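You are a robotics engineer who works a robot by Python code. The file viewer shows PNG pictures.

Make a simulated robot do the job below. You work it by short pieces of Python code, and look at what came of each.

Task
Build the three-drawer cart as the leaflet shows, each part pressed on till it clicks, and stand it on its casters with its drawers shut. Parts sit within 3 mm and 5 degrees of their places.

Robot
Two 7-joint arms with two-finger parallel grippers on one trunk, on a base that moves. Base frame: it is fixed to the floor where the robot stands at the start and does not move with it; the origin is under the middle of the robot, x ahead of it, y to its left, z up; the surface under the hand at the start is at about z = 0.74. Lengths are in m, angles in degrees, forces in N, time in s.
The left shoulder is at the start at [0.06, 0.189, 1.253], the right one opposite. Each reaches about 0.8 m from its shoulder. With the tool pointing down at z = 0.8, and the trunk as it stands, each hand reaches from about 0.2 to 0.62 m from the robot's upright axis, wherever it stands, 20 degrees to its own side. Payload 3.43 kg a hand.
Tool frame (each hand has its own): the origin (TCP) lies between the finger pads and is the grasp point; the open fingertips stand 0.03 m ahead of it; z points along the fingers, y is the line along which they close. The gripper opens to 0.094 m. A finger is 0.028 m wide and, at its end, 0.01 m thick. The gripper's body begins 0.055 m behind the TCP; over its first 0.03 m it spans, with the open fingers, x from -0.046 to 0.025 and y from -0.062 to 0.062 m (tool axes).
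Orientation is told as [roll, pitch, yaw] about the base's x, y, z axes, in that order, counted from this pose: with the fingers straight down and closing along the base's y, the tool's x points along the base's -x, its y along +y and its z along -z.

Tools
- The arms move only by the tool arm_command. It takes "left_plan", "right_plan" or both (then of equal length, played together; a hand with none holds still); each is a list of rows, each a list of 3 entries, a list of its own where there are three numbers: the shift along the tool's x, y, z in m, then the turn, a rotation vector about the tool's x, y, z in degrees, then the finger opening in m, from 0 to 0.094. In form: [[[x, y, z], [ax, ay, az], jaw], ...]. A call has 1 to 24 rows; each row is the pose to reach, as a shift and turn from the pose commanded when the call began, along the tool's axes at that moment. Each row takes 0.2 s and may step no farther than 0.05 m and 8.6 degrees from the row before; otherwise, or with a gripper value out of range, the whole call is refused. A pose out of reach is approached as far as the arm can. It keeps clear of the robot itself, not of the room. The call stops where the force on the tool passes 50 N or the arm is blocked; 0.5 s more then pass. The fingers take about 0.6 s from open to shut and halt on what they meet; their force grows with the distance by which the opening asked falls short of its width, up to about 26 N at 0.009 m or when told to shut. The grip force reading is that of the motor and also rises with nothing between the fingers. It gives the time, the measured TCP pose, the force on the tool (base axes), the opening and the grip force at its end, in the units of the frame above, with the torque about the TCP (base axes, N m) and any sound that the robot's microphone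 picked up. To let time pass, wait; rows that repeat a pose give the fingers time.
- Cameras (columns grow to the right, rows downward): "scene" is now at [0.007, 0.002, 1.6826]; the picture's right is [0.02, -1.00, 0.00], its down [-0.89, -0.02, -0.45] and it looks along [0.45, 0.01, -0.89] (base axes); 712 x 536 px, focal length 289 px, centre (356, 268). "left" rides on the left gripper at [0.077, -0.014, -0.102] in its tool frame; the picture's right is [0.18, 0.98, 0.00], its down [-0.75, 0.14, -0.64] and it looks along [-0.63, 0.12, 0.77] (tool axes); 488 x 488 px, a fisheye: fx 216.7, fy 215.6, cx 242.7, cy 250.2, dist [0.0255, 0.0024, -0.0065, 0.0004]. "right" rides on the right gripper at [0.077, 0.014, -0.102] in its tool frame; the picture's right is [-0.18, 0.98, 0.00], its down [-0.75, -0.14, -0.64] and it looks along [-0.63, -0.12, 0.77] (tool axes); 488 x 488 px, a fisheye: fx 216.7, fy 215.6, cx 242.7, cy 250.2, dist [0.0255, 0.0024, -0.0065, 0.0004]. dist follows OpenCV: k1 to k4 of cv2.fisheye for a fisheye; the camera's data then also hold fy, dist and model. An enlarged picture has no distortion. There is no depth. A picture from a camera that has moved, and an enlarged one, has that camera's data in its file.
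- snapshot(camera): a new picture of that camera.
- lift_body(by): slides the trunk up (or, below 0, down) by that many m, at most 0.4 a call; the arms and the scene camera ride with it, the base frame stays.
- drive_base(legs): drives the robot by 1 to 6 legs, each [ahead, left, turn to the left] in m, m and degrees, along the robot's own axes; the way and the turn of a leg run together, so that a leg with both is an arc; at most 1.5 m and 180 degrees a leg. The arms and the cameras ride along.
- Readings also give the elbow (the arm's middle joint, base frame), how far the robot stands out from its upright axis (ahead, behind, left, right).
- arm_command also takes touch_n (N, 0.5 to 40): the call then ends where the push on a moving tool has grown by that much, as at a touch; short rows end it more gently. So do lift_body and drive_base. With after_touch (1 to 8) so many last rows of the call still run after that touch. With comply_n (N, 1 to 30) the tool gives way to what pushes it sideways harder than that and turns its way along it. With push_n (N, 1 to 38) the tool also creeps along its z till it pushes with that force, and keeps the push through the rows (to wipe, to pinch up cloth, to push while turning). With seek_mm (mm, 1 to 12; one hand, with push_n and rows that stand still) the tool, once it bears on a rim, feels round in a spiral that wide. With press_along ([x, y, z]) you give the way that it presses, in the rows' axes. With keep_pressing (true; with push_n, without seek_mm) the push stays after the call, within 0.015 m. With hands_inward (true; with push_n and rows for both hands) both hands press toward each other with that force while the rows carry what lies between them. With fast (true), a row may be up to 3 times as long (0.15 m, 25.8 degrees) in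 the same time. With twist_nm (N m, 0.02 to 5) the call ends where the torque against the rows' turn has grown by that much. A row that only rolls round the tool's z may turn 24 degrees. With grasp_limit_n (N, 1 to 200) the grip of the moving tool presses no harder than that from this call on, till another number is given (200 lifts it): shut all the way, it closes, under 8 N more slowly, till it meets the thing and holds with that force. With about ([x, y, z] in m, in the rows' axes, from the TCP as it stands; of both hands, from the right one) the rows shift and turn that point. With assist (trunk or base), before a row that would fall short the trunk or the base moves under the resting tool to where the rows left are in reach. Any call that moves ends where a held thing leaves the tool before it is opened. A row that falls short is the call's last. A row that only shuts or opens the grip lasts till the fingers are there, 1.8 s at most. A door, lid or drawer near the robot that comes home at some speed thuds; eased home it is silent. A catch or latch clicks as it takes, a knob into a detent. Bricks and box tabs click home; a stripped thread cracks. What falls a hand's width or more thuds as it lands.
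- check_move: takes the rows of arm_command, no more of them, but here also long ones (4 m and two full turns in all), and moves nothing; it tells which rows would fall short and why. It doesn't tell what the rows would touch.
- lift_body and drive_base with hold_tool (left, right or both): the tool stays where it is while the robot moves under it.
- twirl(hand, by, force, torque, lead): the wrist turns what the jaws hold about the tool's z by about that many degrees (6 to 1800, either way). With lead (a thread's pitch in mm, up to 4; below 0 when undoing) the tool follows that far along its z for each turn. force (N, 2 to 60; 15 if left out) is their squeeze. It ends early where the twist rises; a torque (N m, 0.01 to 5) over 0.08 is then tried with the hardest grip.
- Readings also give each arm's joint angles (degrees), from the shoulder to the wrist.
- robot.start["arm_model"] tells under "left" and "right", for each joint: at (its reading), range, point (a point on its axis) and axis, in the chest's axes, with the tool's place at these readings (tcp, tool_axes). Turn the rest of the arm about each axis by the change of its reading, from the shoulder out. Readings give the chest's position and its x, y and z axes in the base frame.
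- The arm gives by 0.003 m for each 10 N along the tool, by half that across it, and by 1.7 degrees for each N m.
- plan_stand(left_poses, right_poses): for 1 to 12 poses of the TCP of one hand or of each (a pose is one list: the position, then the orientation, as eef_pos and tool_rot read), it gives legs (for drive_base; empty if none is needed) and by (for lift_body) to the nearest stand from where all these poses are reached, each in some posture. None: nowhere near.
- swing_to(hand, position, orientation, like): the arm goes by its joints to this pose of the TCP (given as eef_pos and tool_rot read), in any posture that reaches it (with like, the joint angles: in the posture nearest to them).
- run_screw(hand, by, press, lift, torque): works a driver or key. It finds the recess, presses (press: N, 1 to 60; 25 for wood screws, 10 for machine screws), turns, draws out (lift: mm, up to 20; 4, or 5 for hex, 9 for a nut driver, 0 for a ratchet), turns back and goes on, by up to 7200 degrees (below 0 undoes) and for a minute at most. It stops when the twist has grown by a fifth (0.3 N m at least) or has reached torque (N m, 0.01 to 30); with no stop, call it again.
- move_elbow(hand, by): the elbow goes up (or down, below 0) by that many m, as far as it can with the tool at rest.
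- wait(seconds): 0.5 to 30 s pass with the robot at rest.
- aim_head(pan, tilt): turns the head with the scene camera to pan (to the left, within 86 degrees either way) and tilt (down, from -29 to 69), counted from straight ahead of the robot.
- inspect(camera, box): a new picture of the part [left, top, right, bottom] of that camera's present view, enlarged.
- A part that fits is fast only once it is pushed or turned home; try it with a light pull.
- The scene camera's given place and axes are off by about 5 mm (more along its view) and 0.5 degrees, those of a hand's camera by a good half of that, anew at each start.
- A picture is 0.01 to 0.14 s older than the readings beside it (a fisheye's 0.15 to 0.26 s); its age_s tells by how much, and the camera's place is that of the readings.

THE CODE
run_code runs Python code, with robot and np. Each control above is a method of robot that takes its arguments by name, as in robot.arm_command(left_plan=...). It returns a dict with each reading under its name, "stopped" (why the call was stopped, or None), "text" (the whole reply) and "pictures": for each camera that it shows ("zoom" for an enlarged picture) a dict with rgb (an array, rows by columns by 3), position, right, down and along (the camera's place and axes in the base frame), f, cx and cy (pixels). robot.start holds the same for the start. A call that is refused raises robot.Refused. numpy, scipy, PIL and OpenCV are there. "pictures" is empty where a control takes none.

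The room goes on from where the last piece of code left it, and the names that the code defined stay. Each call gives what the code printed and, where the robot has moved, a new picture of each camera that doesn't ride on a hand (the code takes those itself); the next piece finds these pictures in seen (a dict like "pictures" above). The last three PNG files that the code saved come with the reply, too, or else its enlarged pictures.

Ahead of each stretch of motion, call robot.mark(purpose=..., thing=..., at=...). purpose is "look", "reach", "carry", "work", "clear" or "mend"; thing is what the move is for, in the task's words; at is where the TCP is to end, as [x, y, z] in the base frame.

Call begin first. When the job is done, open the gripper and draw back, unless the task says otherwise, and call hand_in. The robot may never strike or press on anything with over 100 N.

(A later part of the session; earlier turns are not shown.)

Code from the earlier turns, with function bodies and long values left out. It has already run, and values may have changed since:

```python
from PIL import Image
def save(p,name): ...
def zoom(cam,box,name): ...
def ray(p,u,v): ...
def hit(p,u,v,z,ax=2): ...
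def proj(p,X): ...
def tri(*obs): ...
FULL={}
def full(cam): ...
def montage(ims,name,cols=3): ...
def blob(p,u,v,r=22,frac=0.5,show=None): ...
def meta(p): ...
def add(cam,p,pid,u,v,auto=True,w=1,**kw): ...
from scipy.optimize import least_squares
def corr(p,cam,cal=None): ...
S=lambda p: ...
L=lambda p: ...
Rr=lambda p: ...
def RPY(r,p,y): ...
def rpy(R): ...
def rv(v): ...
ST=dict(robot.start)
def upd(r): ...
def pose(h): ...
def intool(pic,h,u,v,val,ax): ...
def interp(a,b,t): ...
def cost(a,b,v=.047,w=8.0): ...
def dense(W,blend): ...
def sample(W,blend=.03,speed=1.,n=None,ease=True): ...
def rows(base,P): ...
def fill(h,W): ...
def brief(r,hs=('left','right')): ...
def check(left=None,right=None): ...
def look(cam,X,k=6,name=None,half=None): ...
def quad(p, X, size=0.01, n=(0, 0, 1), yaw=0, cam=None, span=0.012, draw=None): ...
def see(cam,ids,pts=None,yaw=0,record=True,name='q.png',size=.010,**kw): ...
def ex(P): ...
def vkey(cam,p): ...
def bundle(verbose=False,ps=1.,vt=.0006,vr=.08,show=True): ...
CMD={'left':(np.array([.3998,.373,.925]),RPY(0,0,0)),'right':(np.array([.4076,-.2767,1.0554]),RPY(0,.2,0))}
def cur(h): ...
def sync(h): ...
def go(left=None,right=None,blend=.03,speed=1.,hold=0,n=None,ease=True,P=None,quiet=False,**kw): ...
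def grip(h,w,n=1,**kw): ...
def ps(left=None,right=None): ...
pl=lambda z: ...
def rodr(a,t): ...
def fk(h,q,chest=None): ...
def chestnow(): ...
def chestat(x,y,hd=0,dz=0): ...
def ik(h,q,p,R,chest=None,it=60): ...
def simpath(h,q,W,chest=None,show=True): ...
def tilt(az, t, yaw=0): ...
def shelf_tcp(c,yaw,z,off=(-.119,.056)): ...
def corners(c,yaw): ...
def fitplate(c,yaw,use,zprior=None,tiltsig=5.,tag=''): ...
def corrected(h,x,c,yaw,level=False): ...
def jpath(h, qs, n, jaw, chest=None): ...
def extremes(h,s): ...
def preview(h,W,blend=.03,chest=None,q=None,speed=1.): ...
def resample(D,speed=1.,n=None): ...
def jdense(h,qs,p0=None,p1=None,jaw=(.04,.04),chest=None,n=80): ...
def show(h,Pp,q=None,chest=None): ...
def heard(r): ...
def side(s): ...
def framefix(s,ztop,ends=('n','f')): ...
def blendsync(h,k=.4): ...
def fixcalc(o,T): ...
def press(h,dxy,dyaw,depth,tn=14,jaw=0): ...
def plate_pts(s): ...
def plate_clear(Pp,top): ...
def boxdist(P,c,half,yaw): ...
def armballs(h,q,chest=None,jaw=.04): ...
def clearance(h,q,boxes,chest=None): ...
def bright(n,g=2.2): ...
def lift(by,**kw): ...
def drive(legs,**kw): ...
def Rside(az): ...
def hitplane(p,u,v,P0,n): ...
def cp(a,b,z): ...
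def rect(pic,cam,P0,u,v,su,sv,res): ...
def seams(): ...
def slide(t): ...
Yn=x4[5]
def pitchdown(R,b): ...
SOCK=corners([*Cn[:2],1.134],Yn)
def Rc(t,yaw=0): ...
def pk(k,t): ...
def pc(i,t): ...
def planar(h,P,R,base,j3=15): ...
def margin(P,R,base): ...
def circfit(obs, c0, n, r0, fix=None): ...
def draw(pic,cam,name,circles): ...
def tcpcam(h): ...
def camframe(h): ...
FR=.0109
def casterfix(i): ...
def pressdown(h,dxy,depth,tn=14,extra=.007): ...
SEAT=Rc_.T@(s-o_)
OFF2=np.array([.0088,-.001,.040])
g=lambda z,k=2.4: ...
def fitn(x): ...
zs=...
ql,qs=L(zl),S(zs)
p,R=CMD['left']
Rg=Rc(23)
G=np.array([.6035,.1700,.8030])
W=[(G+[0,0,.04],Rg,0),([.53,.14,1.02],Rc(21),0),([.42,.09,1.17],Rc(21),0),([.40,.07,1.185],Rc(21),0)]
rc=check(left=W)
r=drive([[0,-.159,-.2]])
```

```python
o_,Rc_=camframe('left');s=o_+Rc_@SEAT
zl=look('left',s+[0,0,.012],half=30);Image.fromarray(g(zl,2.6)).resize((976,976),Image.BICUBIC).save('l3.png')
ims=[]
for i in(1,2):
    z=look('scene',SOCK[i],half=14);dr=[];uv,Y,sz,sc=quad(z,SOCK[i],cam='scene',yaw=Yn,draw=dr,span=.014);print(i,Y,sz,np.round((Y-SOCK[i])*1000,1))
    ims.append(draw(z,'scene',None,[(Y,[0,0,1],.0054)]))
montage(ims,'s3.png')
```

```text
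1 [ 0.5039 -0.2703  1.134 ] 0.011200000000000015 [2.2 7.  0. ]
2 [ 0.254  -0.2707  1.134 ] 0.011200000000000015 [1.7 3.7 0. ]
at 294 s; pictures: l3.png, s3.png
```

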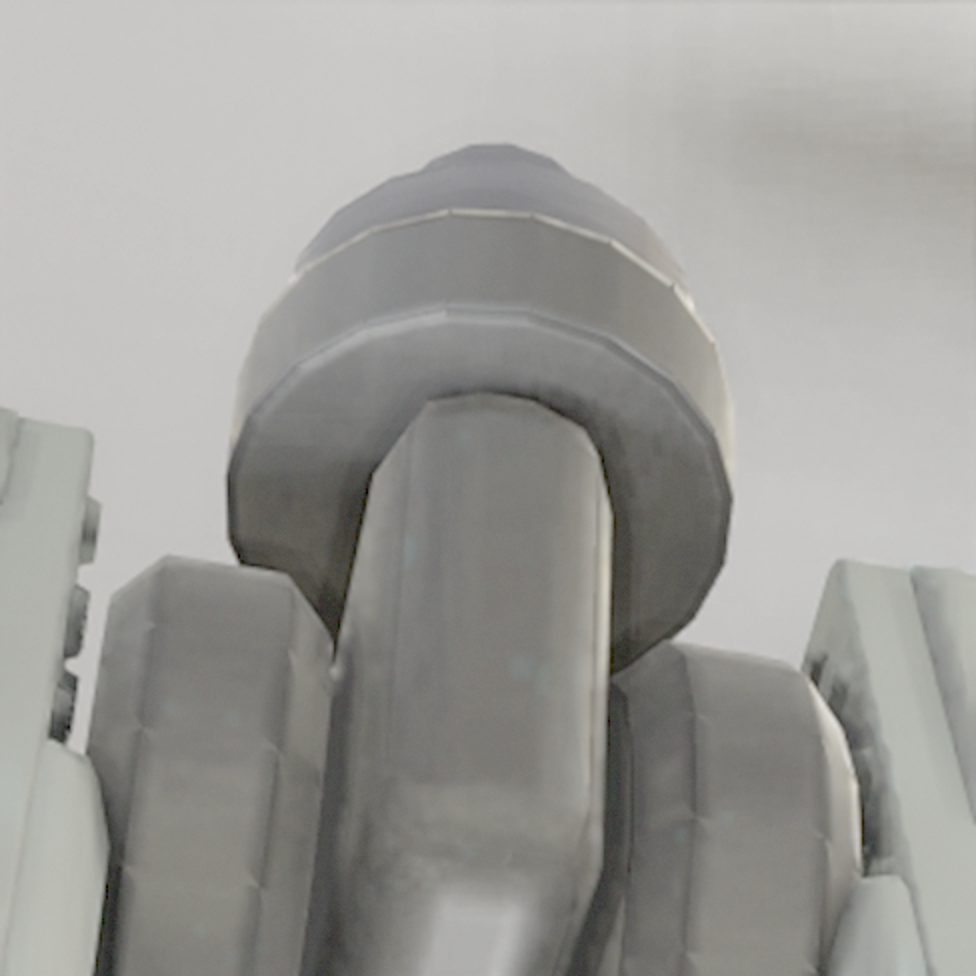

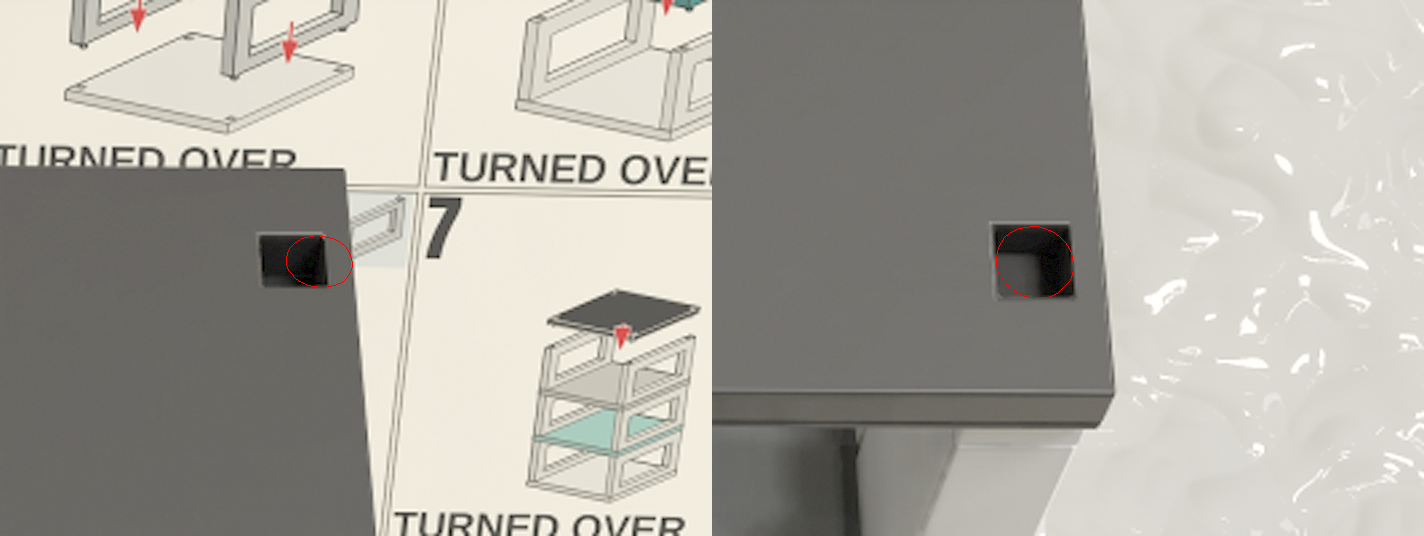

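```python
z=look('scene',SOCK[1],half=14);Y1=hit(S(z),294,260,1.134);Y2=np.array([.254,-.2707,1.134]);print(Y1)
Yn=np.degrees(np.arctan2(Y1[1]-Y2[1],Y1[0]-Y2[0]));Dn=rv([0,0,Yn]);Cn=(Y1+Y2)/2+Dn@np.array([0,.1152,0]);print(Cn,Yn,np.linalg.norm(Y1-Y2))
SOCK=np.array([Cn+Dn@np.array([a*.1247,b*.1152,0]) for a,b in((1,1),(1,-1),(-1,-1),(-1,1))]);print(SOCK)
CART={'cart':([Cn[0],Cn[1],.937],[.144,.125,.197],Yn)}
ql=L(zl)
tl=[(u/2,v/2) for u,v in[(447,306),(368,324),(299,360),(249,410),(228,470),(229,535),(530,310),(610,338),(672,380),(714,432),(732,492),(726,557),(696,617)]]
sN=least_squares(fitn,np.r_[s+[0,0,.0104],0,0],x_scale=[1e-3]*3+[.05]*2);print(sN.x,np.abs(sN.fun).max(),'lean deg',np.degrees(sN.x[3:]),'tool',ST['left_tool_rot'],sN.x[:3]-pose('left')[0])
```

```text
[ 0.5041 -0.2661  1.134 ]
[ 0.3769 -0.1532  1.134 ] 1.0471341635090854 0.2501462315098385
[[ 0.4995 -0.0358  1.134 ]
 [ 0.5037 -0.2661  1.134 ]
 [ 0.2544 -0.2707  1.134 ]
 [ 0.2502 -0.0403  1.134 ]]
[ 0.395  -0.0882  1.1941 -0.0992 -0.0111] 0.08894821620772028 lean deg [-5.6816 -0.636 ] tool [0.1, -21.1, -0.3] [-0.0054  0.0003 -0.0297]
at 294 s; pictures: 705_zoom.png
```

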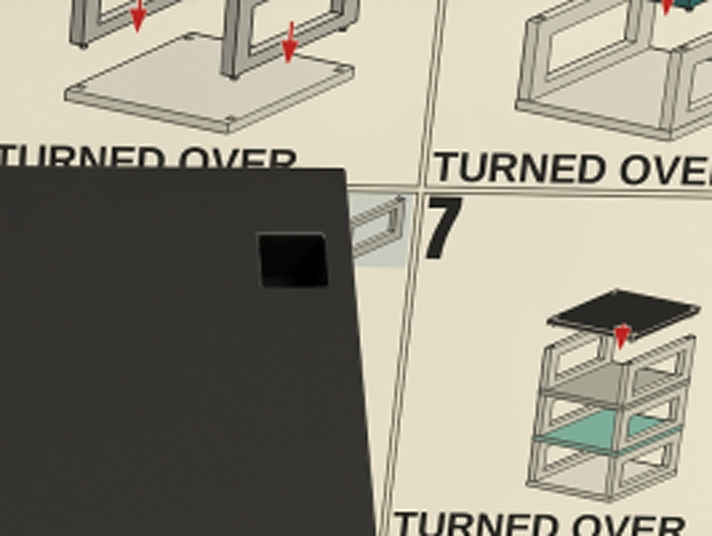

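```python
p,R=pose('left');c=sN.x[:3];n=np.array([sN.x[3],sN.x[4],1.]);n/=np.linalg.norm(n)
FL_t=R.T@(c-p);N_t=R.T@n   # flange centre and axis in tool axes
def hoverpose(sock,t,gap):
    Rt=Rc(t,Yn);tip=Rt@(FL_t-.0214*N_t);return sock+[0,0,gap]-tip,Rt,np.degrees((Rt@N_t)[:2])
for t in(15.5,17,18.5):
    T,Rt,ln=hoverpose(SOCK[1]+[-.002,.002,0],t,.012);print(t,T,ln)
    W=[([.45,-.19,1.215],Rc(20,Yn),0),(T,Rt,0),(T-[0,0,.025],Rt,0)];check(left=W)
```

```text
15.5 [ 0.51   -0.2644  1.1965] [-0.0497 -0.5671]
every row is in reach
17 [ 0.5087 -0.2644  1.1967] [-1.5492 -0.5945]
every row is in reach
18.5 [ 0.5074 -0.2645  1.1968] [-3.0476 -0.6219]
every row is in reach
at 294 s; pictures: scene
```

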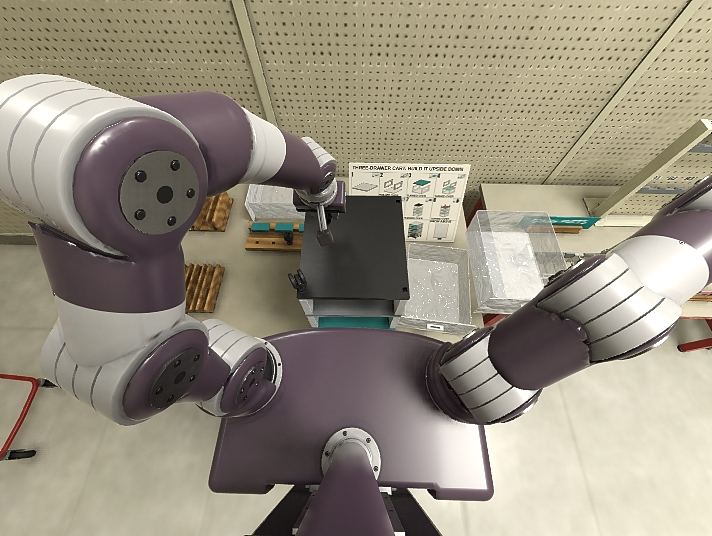

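```python
T,Rt,ln=hoverpose(SOCK[1]+[-.002,.002,0],16,.012)
r=go(left=[([.46,-.2,1.212],Rc(18,Yn),0),(T,Rt,0)],hold=2,speed=.8)
def shots(i,tag):
    global zl,zs,ql,qs
    full('left');full('scene')
    zl=look('left',SOCK[i]+[0,0,.014],half=36);zs=look('scene',SOCK[i]+[0,0,.014],half=13);ql,qs=L(zl),S(zs)
    Image.fromarray(g(zl)).resize((976,976),Image.BICUBIC).save('l%s.png'%tag);Image.fromarray(g(zs)).resize((1424,1072),Image.BICUBIC).save('s%s.png'%tag)
shots(1,'4')
```

```text
t 296.1 stopped: None
  left [0.51, -0.2668, 1.1966] [0.1, -16.2, 0.6] F [-0.2, -0.3, -0.1] T [0.02, 0.02, 0.0] w 0.0312 g 25.7 q [-37.0, 35.5, 16.6, 68.5, -13.5, 47.2, 45.8]
  | left_mean force: [0.19, -0.08, -0.44]
  | right_mean force: [-0.09, -0.21, -2.6]
  | left joints allow a turn about the tool's z of: [210.0, -120.0]
  read-cmd left [ 0.4 -2.4  0.1  0.1 -0.2 -0.4]
at 296 s; pictures: scene, l4.png, s4.png
```

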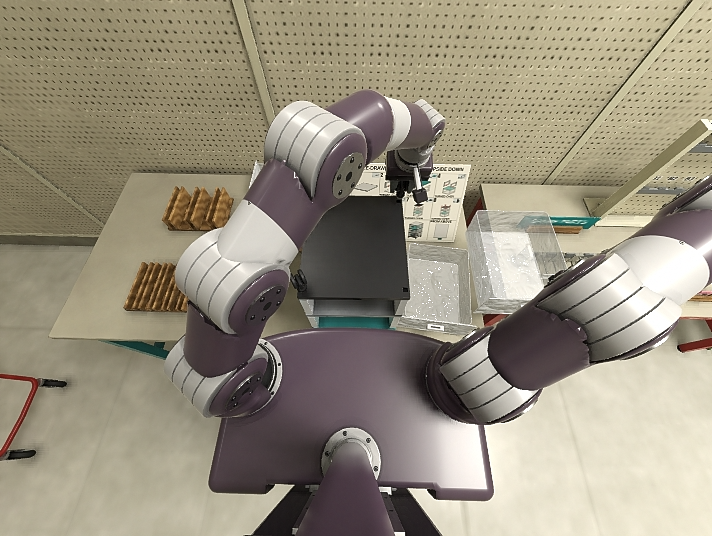

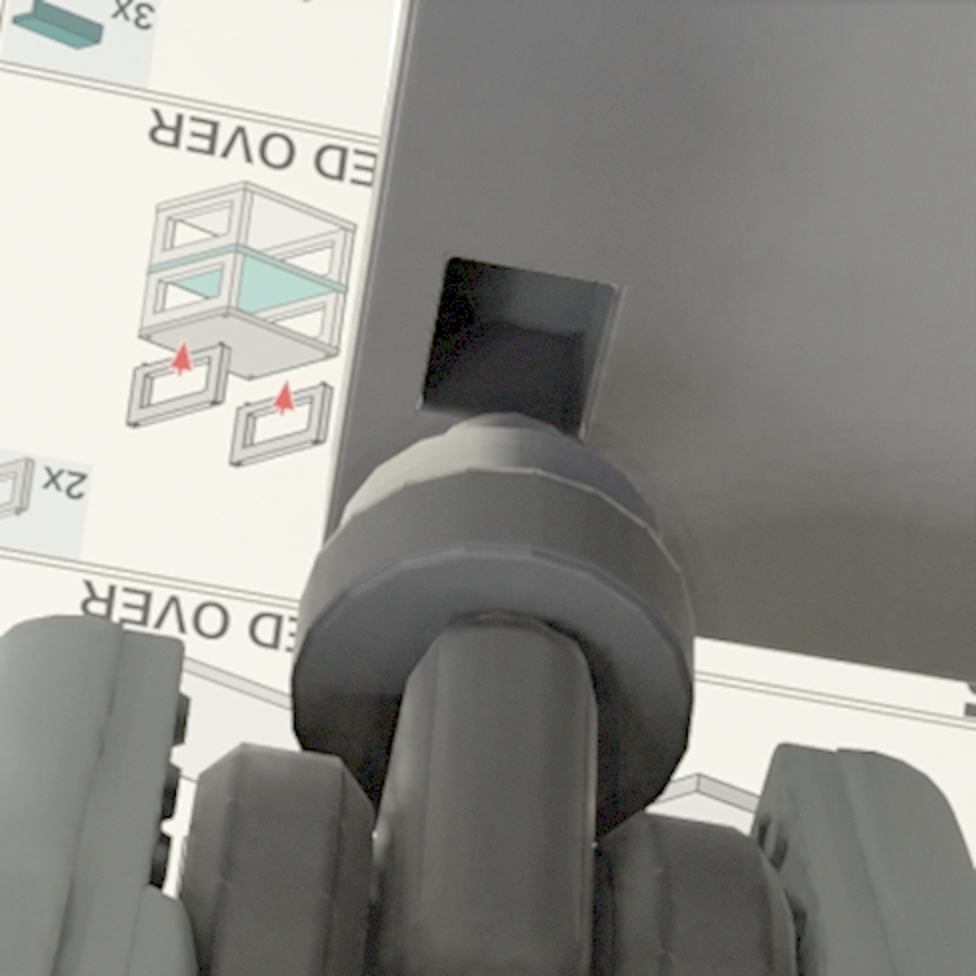

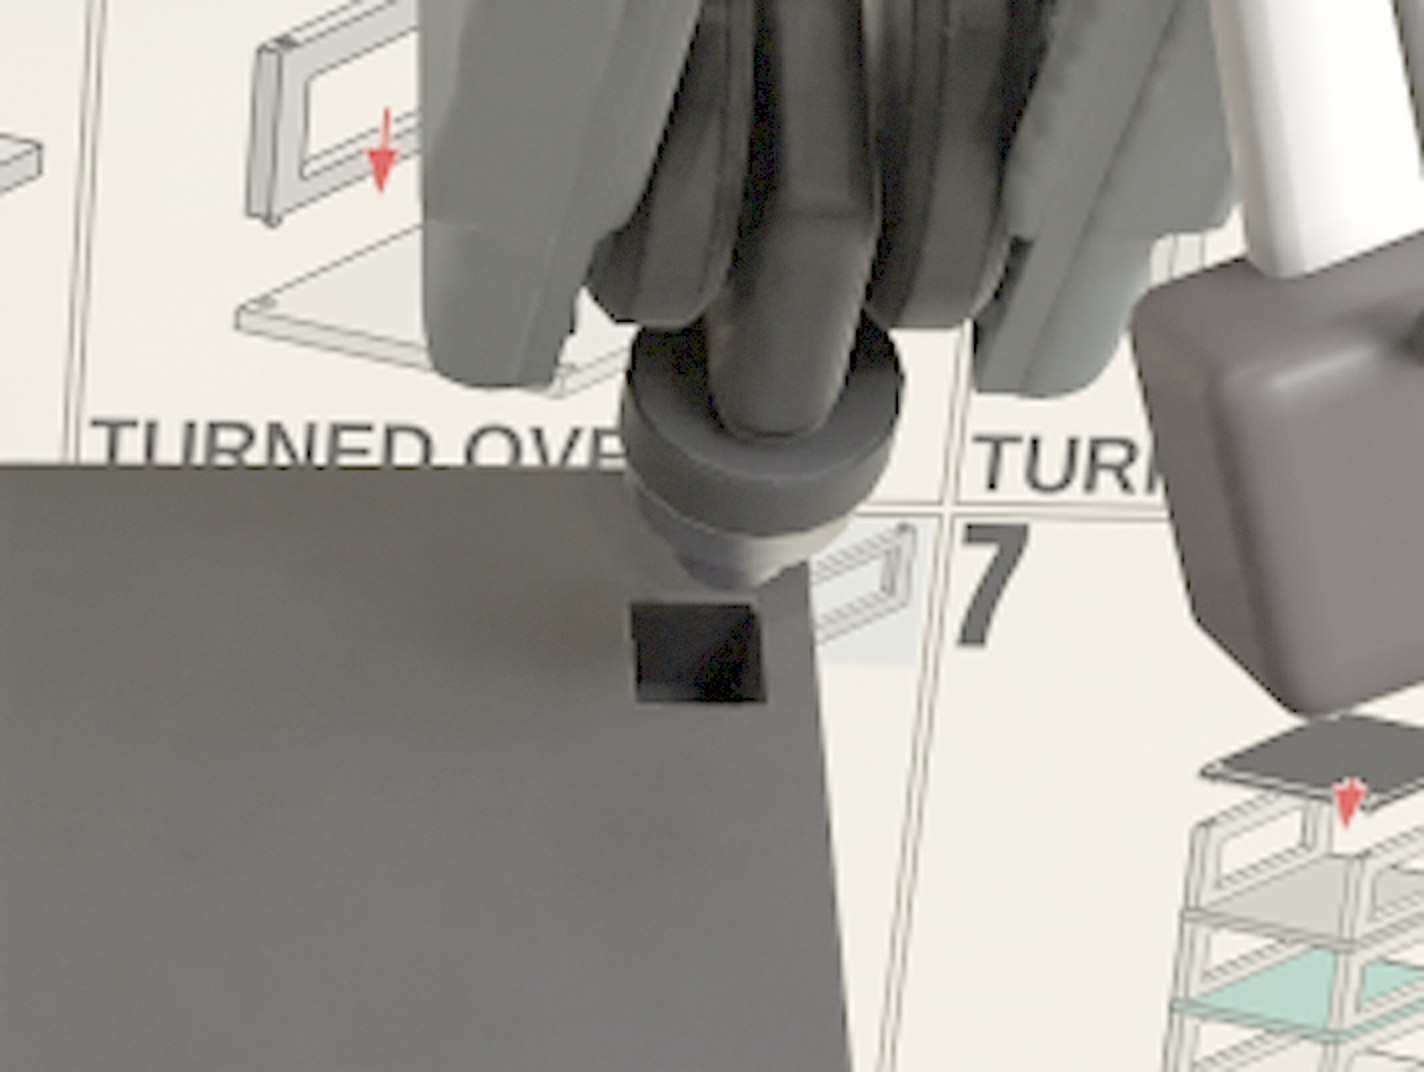

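```python
def pegfit(i,cl,tl_,cs=None,ts_=None):
    global tl,sN
    tl=[(u/2,v/2) for u,v in tl_]
    C=[hit(ql,u/2,v/2,1.134) for u,v in cl];skl=np.mean(C,0)+(Dn@[.0054,0,0] if len(cl)==2 else 0);print('side',np.linalg.norm(C[0]-C[1]))
    sN=least_squares(fitn,np.r_[SOCK[i]+[0,0,.03],0,0],x_scale=[1e-3]*3+[.05]*2);n=np.array([sN.x[3],sN.x[4],1.]);tip=sN.x[:3]-.0214*n
    print('flange',sN.x[:3],'lean',np.round(np.degrees(sN.x[3:]),1),'res %.2f'%np.abs(sN.fun).max(),'socket',skl,'tip to go',np.round((skl-tip)*1000,1))
    if cs:
        C=[hit(qs,u/2,v/2,1.134) for u,v in cs];sks=np.mean(C,0)+(Dn@[.0054,0,0] if len(cs)==2 else 0)
        xs=circfit([(qs,[(u/2,v/2) for u,v in ts_],np.zeros(3))],sN.x[:3],n/np.linalg.norm(n),FR,fix=lambda x:[(x[2]-sN.x[2])*1e5]);print('scene: tip to go',np.round((sks-xs[:3]+.0214*n)*1000,1))
    return skl-tip
d=pegfit(1,[(446,254),(623,282),(585,443),(416,409)],[(463,545),(402,559),(348,589),(309,632),(291,682),(293,733),(532,548),(594,570),(645,605),(680,649),(694,700),(688,752),(662,797)],
  [(628,601),(757,601),(768,704),(635,702)],[(630,350),(627,385),(645,425),(685,460),(740,478),(800,478),(850,455),(887,420),(903,378),(892,338)])
```

```text
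side 0.010715179764623762
flange [ 0.5013 -0.2657  1.1678] lean [-1.8 -0.9] res 0.05 socket [ 0.5021 -0.2651  1.134 ] tip to go [  0.1   0.2 -12.4]
[ 0.5041 -0.268   1.1678  0.0109] res 0.41
scene: tip to go [ -0.7   0.2 -12.4]
at 296 s; pictures: none, as the robot has not moved
```

```python
robot.mark(purpose='work',thing='caster',at=[float(x) for x in CMD['left'][0]+[0,0,-.0234]])
r=pressdown('left',[-.0005,.0003],.0234);print(r.get('heard'))
```

```text
t 299.0 stopped: stopped in row 11 (left hand): the force on the tool changed by as much as was asked; the commanded pose now lies on the row's line, as far along as the tool got
  left [0.5096, -0.2661, 1.1736] [0.0, -16.2, 0.7] F [-0.8, -0.9, 0.4] T [-0.06, -0.02, -0.02] w 0.0312 g 26.0 q [-36.9, 36.6, 18.2, 69.1, -14.0, 43.8, 46.7]
  | left joints allow a turn about the tool's z of: [220.0, -120.0]
  | heard: snap
  | stopped in row 11 (left hand): the force on the tool changed by as much as was asked; the commanded pose now lies on the row's line, as far along as the tool got
  read-cmd left [0. 0. 0. 0. 0. 0.]
snap
at 299 s; pictures: scene
```

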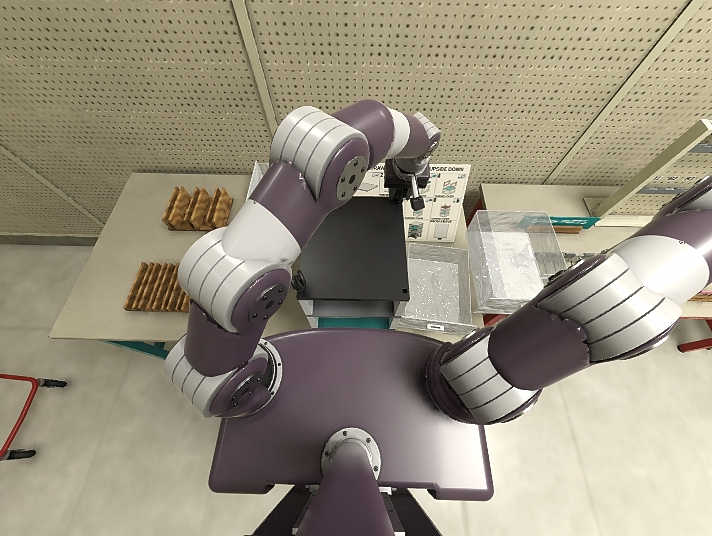

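```python
p,R=CMD['left']
G=np.array([.6035,.1055,.8030]);Rg=Rc(20)
W=[(p+[-.06,0,.035],Rc(18,Yn),.05),([.40,-.2,1.215],Rc(20),.05),([.39,0,1.215],Rc(20),.05),([.42,.085,1.2],Rg,.05),([.51,.11,1.04],Rg,.05),(G+[-.012,0,.07],Rg,.05)]
BX=dict(CART);BX['c0']=(SOCK[0]+[.008,0,.025],[.022,.016,.025],0);BX['c3']=(SOCK[3]+[.008,0,.025],[.022,.016,.025],0)
q=np.array(ST['left_joint angles'])
for s in sample(fill('left',W+[(G,Rg,.05)]),.03):
    q,e=ik('left',q,s[0],s[1]);print(np.round(s[0],3),np.round(q),'%.3f'%e,clearance('left',q,BX))
rc=check(left=W+[(G,Rg,.05)])
```

```text
[ 0.487 -0.264  1.186] [-38.  32.  20.  74. -15.  43.  49.] 0.000 cart 0.098(body) c0 0.161(body) c3 0.158(upper)
[ 0.447 -0.256  1.207] [-41.  22.  23.  83. -19.  40.  55.] 0.000 cart 0.117(body) c0 0.168(body) c3 0.158(upper)
[ 0.417 -0.222  1.213] [-40.  11.  27.  93. -22.  35.  57.] 0.000 cart 0.122(body) c0 0.151(body) c3 0.158(body)
[ 0.399 -0.179  1.215] [-37.   3.  30. 102. -24.  31.  56.] 0.000 cart 0.124(body) c0 0.133(body) c3 0.123(body)
[ 0.397 -0.133  1.215] [-31.  -2.  31. 108. -23.  27.  50.] 0.000 cart 0.124(body) c0 0.119(body) c3 0.106(body)
[ 0.394 -0.087  1.215] [-23.  -5.  30. 114. -19.  23.  40.] 0.000 cart 0.124(body) c0 0.119(body) c3 0.091(cam)
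[ 0.392 -0.04   1.215] [-14.  -6.  28. 119. -14.  20.  26.] 0.000 cart 0.124(body) c0 0.120(body) c3 0.082(cam)
[0.394 0.006 1.213] [ -4.  -6.  27. 121.  -4.  18.   8.] 0.000 cart 0.122(body) c0 0.118(body) c3 0.082(cam)
[0.408 0.05  1.206] [  5.  -3.  28. 118.   6.  18. -10.] 0.000 cart 0.116(body) c0 0.105(body) c3 0.091(cam)
[0.427 0.085 1.187] [ 11.   1.  31. 112.  14.  17. -24.] 0.000 cart 0.109(body) c0 0.089(body) c3 0.103(cam)
[0.45  0.093 1.147] [ 12.   8.  35. 105.  19.  13. -30.] 0.000 cart 0.082(body) c0 0.061(body) c3 0.099(cam)
[0.472 0.099 1.107] [ 12.  15.  40.  97.  25.  10. -36.] 0.000 cart 0.067(body) c0 0.057(body) c3 0.110(cam)
[0.495 0.106 1.067] [ 12.  23.  43.  87.  29.   9. -40.] 0.000 cart 0.069(body) c0 0.063(body) c3 0.129(cam)
[0.517 0.109 1.026] [ 12.  31.  45.  78.  31.   8. -42.] 0.000 cart 0.073(body) c0 0.067(body) c3 0.150(cam)
[0.537 0.109 0.985] [ 11.  41.  43.  70.  32.   8. -42.] 0.000 cart 0.072(body) c0 0.073(body) c3 0.158(upper)
[0.557 0.107 0.943] [ 11.  53.  38.  63.  30.   8. -39.] 0.000 cart 0.071(body) c0 0.083(fore) c3 0.147(elbow)
[0.578 0.106 0.901] [ 10.  66.  29.  57.  25.   9. -34.] 0.000 cart 0.070(body) c0 0.079(fore) c3 0.117(mid)
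[0.594 0.106 0.858] [ 10.  80.  20.  50.  19.  11. -27.] 0.000 cart 0.070(body) c0 0.066(elbow) c3 0.082(mid)
[0.6   0.106 0.821] [ 10.  92.  14.  42.  15.  14. -23.] 0.000 cart 0.063(elbow) c0 0.063(elbow) c3 0.054(mid)
[0.604 0.106 0.803] [  9.  99.  10.  36.  12.  16. -21.] 0.000 cart 0.057(elbow) c0 0.064(elbow) c3 0.040(mid)
every row is in reach
at 299 s; pictures: scene
```

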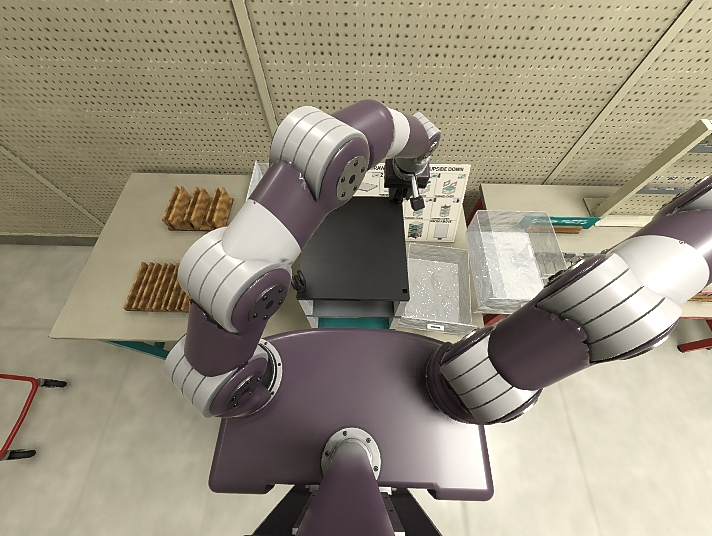

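```python
robot.mark(purpose='clear',thing='caster',at=[float(x) for x in W[0][0]])
grip('left',.05,quiet=True)
robot.mark(purpose='reach',thing='caster',at=[float(x) for x in G])
r=go(left=W,blend=.025,hold=2)
q=np.array(ST['left_joint angles']);print(clearance('left',q,BX));q2,e=ik('left',q,G,Rg);print(np.round(q2),clearance('left',q2,BX))
full('left');full('scene')
z=look('left',[.605,.1035,.7955],half=45)
cc=[(np.array([.605,.1055+d,.7955]),[0,1,0],.018) for d in(-.015,.015)]
montage([draw(z,'left',None,cc),FULL['left']],'k1.png')
```

```text
t 304.3 stopped: None
  left [0.5952, 0.1049, 0.8735] [0.2, -20.0, -0.5] F [-0.2, -0.1, -0.1] T [-0.03, -0.02, -0.03] w 0.0496 g 0.0 q [9.3, 76.8, 21.2, 52.7, 19.0, 10.0, -27.9]
  | left_mean force: [0.26, 0.28, 0.04]
  | right_mean force: [0.26, -0.09, -2.39]
  | left joints allow a turn about the tool's z of: [150.0, -210.0]
  read-cmd left [ 3.7 -0.6  0.5  0.2 -0.  -0.4]
cart 0.068(body) c0 0.068(elbow) c3 0.093(mid)
[ 10.  98.  10.  37.  13.  15. -22.] cart 0.058(elbow) c0 0.063(elbow) c3 0.043(mid)
at 304 s; pictures: scene, k1.png
```

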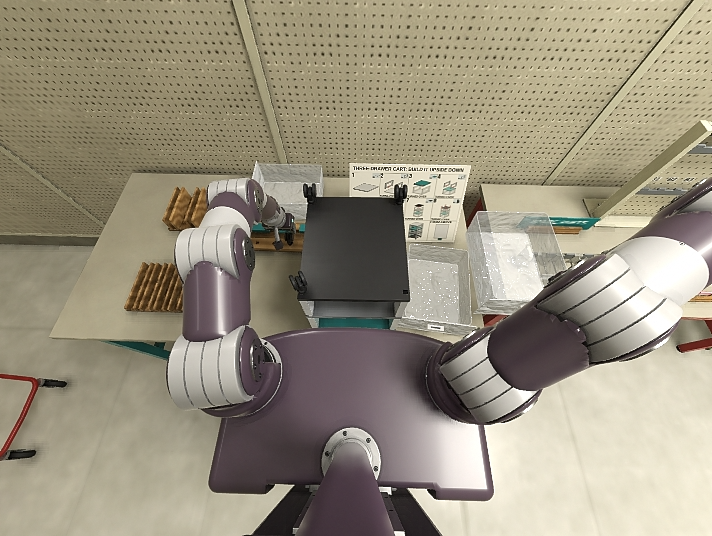

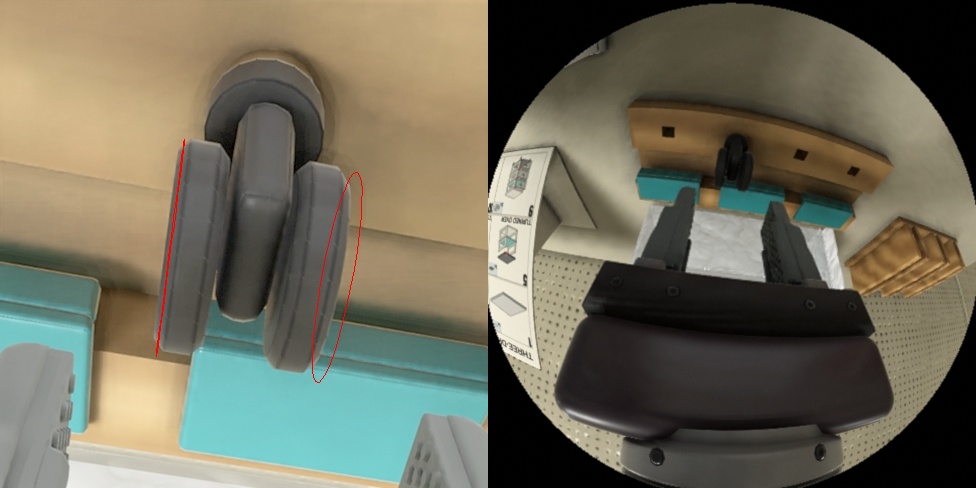

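```python
G=np.array([.6010,.1045,.8030])
r=go(left=[(G+[-.003,0,.03],Rg,.05),(G,Rg,.05)],speed=.7,touch_n=None) if False else go(left=[(G+[-.003,0,.03],Rg,.05),(G,Rg,.05)],speed=.7)
r=grip('left',0)
robot.mark(purpose='carry',thing='caster',at=[float(x) for x in SOCK[2]+OFF2])
r=go(left=[(G+[0,0,.02],Rg,0)],speed=.3,quiet=True);print(r['left_force'],r['left_width'])
T2=SOCK[2]+[-.002,.002,0]+[.0085,0,.062+.012];Rt=Rc(14,Yn)
W=[(G+[-.005,0,.06],Rg,0),([.51,.11,1.04],Rg,0),([.42,.085,1.2],Rc(18),0),([.39,0,1.225],Rc(17),0),([.38,-.14,1.225],Rc(15),0),(T2,Rt,0)]
q=np.array(ST['left_joint angles'])
BX['c1']=(SOCK[1]+[.008,0,.025],[.022,.016,.025],0)
for s in sample(fill('left',W),.03)[::2]:
    q,e=ik('left',q,s[0],s[1]);print(np.round(s[0],3),np.round(q),'%.3f'%e,clearance('left',q,BX))
rc=check(left=W)
if 'every row' in rc['text'] and r['left_width']>.028:
    r=go(left=W,hold=2);shots(2,'5')
```

```text
t 305.5 stopped: None
  left [0.6052, 0.1021, 0.8033] [0.2, -20.0, -0.5] F [-0.1, 0.3, 0.0] T [-0.03, -0.01, -0.02] w 0.0496 g 0.2 q [9.0, 98.0, 10.4, 37.3, 12.2, 14.9, -20.6]
  | left joints allow a turn about the tool's z of: [150.0, -190.0]
  read-cmd left [ 4.2 -2.4  0.3  0.2 -0.  -0.4]
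t 306.0 stopped: None
  left [0.6052, 0.1023, 0.8034] [0.3, -20.3, -0.6] F [-0.7, 0.2, 0.5] T [-0.04, -0.02, 0.01] w 0.0315 g 25.8 q [9.0, 97.6, 10.9, 37.6, 12.7, 14.1, -21.3]
  | left_mean force: [-0.11, -0.22, 0.89]
  | right_mean force: [0.33, -0.11, -2.12]
  | left joints allow a turn about the tool's z of: [150.0, -190.0]
  read-cmd left [ 4.2 -2.2  0.4  0.3 -0.3 -0.5]
[0.5, 0.4, 0.1] 0.0315
[0.598 0.105 0.848] [ 10.  83.  19.  48.  18.  11. -26.] 0.000 cart 0.070(body) c0 0.062(elbow) c3 0.076(mid) c1 0.286(elbow)
[0.562 0.107 0.934] [ 11.  55.  38.  61.  30.   7. -40.] 0.000 cart 0.070(body) c0 0.081(fore) c3 0.144(mid) c1 0.306(body)
[0.521 0.109 1.017] [ 12.  32.  46.  75.  32.   8. -43.] 0.000 cart 0.073(body) c0 0.067(body) c3 0.155(cam) c1 0.297(body)
[0.477 0.101 1.098] [ 12.  17.  40.  95.  25.  10. -36.] 0.000 cart 0.067(body) c0 0.059(body) c3 0.115(cam) c1 0.289(body)
[0.432 0.088 1.178] [ 11.   4.  30. 111.  13.  17. -23.] 0.000 cart 0.104(body) c0 0.081(body) c3 0.105(cam) c1 0.285(body)
[0.397 0.019 1.219] [ -2.  -4.  24. 120.  -1.  22.   2.] 0.000 cart 0.130(body) c0 0.118(body) c3 0.096(cam) c1 0.239(body)
[ 0.385 -0.073  1.225] [-20.  -4.  24. 118. -12.  27.  30.] 0.000 cart 0.137(body) c0 0.129(body) c3 0.104(cam) c1 0.174(body)
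[ 0.361 -0.16   1.222] [-37.  -0.  25. 112. -17.  33.  51.] 0.000 cart 0.135(body) c0 0.147(body) c3 0.104(body) c1 0.145(body)
[ 0.299 -0.228  1.213] [-54.   1.  27. 110. -20.  36.  70.] 0.000 cart 0.126(body) c0 0.215(body) c3 0.134(body) c1 0.185(body)
[ 0.261 -0.269  1.208] [-63.   4.  27. 106. -21.  38.  80.] 0.000 cart 0.122(body) c0 0.264(body) c3 0.156(upper) c1 0.216(body)
every row is in reach
t 311.2 stopped: None
  left [0.2602, -0.2689, 1.2088] [0.1, -14.2, 0.7] F [-0.5, -0.6, -1.3] T [0.02, 0.01, 0.0] w 0.0315 g 26.0 q [-63.6, 2.9, 29.1, 104.6, -20.7, 39.0, 80.0]
  | left_mean force: [-0.12, -0.52, -0.22]
  | right_mean force: [-0.1, 0.16, -2.44]
  | left joints allow a turn about the tool's z of: [250.0, -90.0]
  read-cmd left [-0.7 -0.2  0.8  0.1 -0.2 -0.3]
at 311 s; pictures: scene, l5.png, s5.png
```

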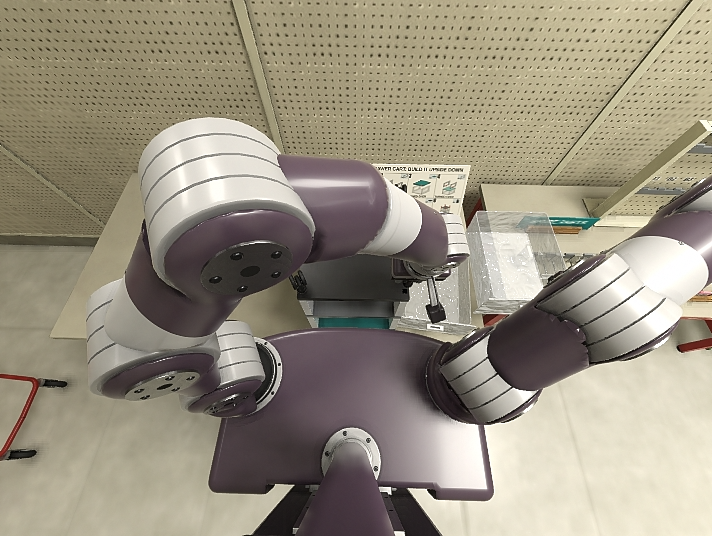

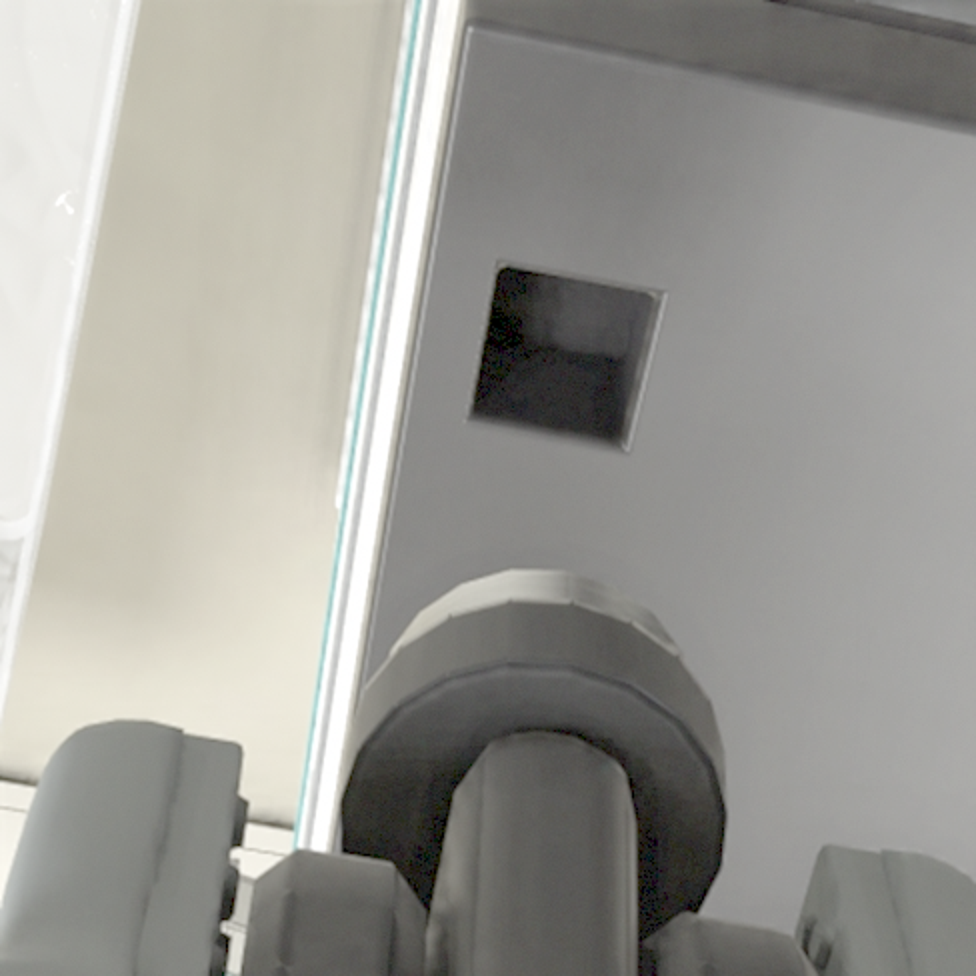

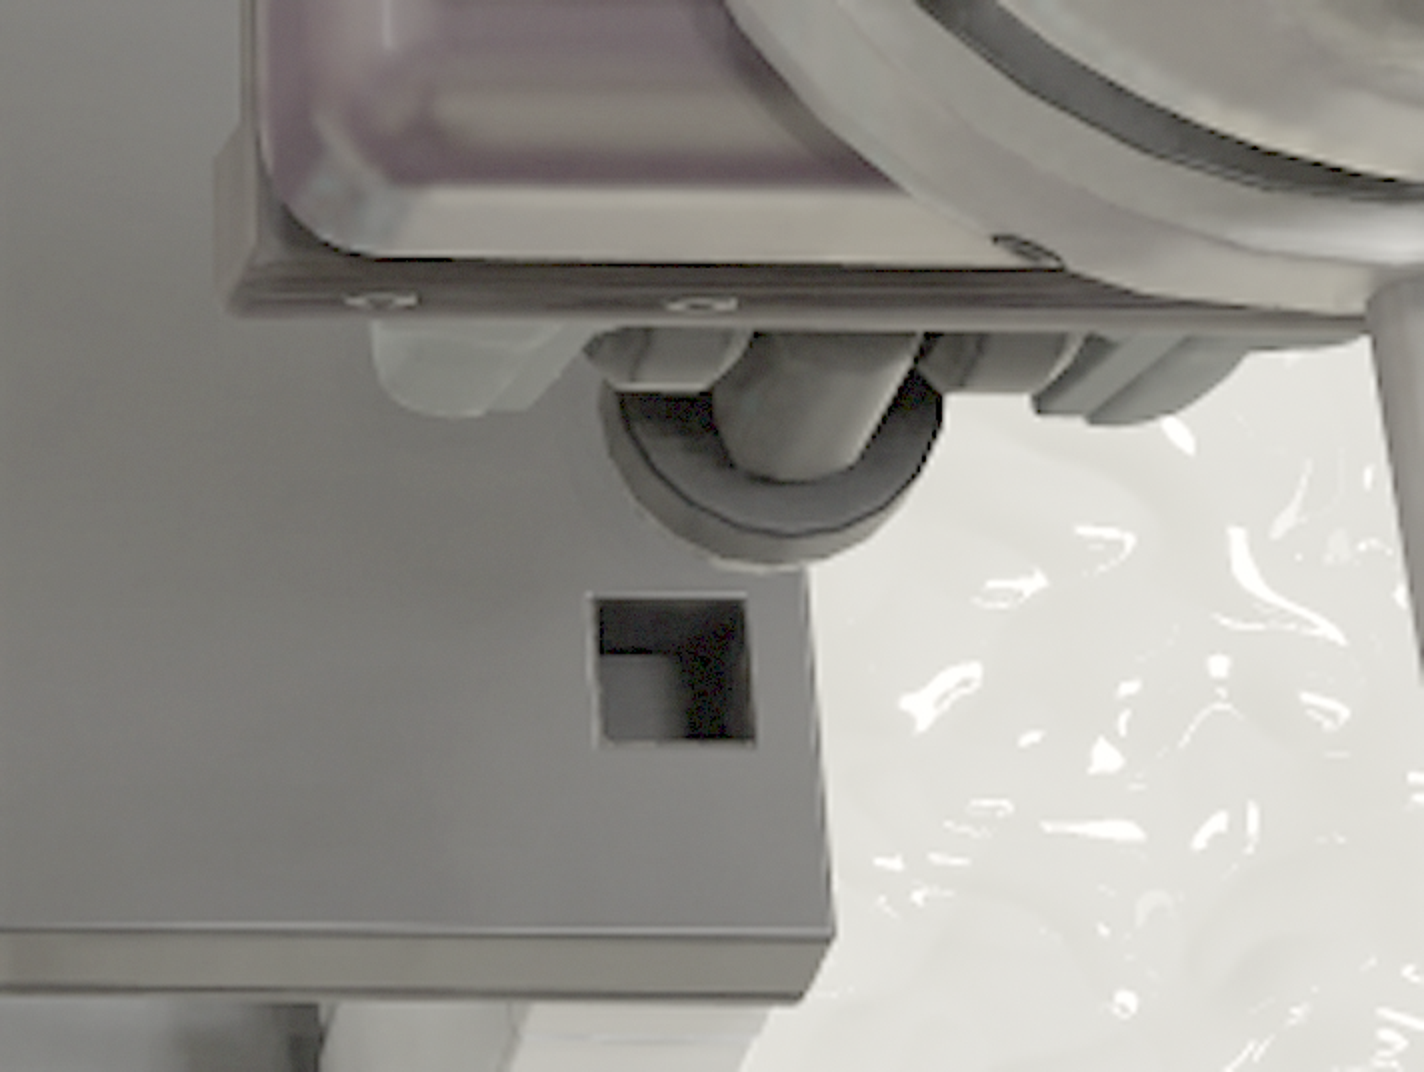

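```python
d=pegfit(2,[(498,260),(668,292),(629,453),(468,421)],[(504,664),(443,680),(391,712),(355,757),(341,808),(346,848),(572,667),(634,688),(683,722),(714,766),(726,815),(719,865),(695,908)],
  [(590,594),(748,595),(757,745),(597,744)],[(620,400),(628,440),(660,485),(705,517),(760,535),(820,533),(870,512),(915,472),(942,420),(935,392)])
print(pose('left'))
```

```text
side 0.011121998108007515
flange [ 0.253  -0.2671  1.1778] lean [-1.3 -0.6] res 0.04 socket [ 0.2505 -0.2668  1.134 ] tip to go [ -3.1   0.1 -22.4]
[ 0.2532 -0.2707  1.1778  0.0107] res 0.38
scene: tip to go [ -2.6  -0.1 -22.4]
(array([ 0.2602, -0.2689,  1.2088]), array([[-0.9694, -0.0126,  0.2453],
       [-0.0118,  0.9999,  0.0047],
       [-0.2453,  0.0017, -0.9694]]))
at 311 s; pictures: none, as the robot has not moved
```

```python
robot.mark(purpose='work',thing='caster',at=[float(x) for x in CMD['left'][0]+[-.003,0,-.0334]])
r=pressdown('left',[-.0031,0],.0334);print(r.get('heard'))
```

```text
t 313.4 stopped: stopped in row 9 (left hand): the force on the tool changed by as much as was asked; the commanded pose now lies on the row's line, as far along as the tool got
  left [0.2573, -0.2702, 1.1841] [0.1, -14.2, 0.6] F [1.0, -1.0, 1.2] T [-0.04, -0.04, 0.01] w 0.0315 g 26.1 q [-63.8, 4.4, 31.6, 104.8, -22.8, 35.1, 82.8]
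  | left joints allow a turn about the tool's z of: [250.0, -90.0]
  | stopped in row 9 (left hand): the force on the tool changed by as much as was asked; the commanded pose now lies on the row's line, as far along as the tool got
  read-cmd left [0. 0. 0. 0. 0. 0.]
None
at 313 s; pictures: scene
```

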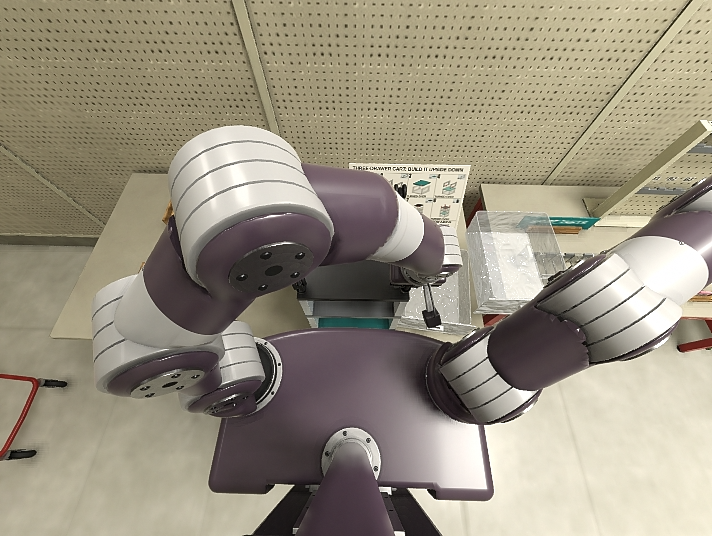

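```python
shots(2,'6')
```

```text
at 313 s; pictures: l6.png, s6.png
```

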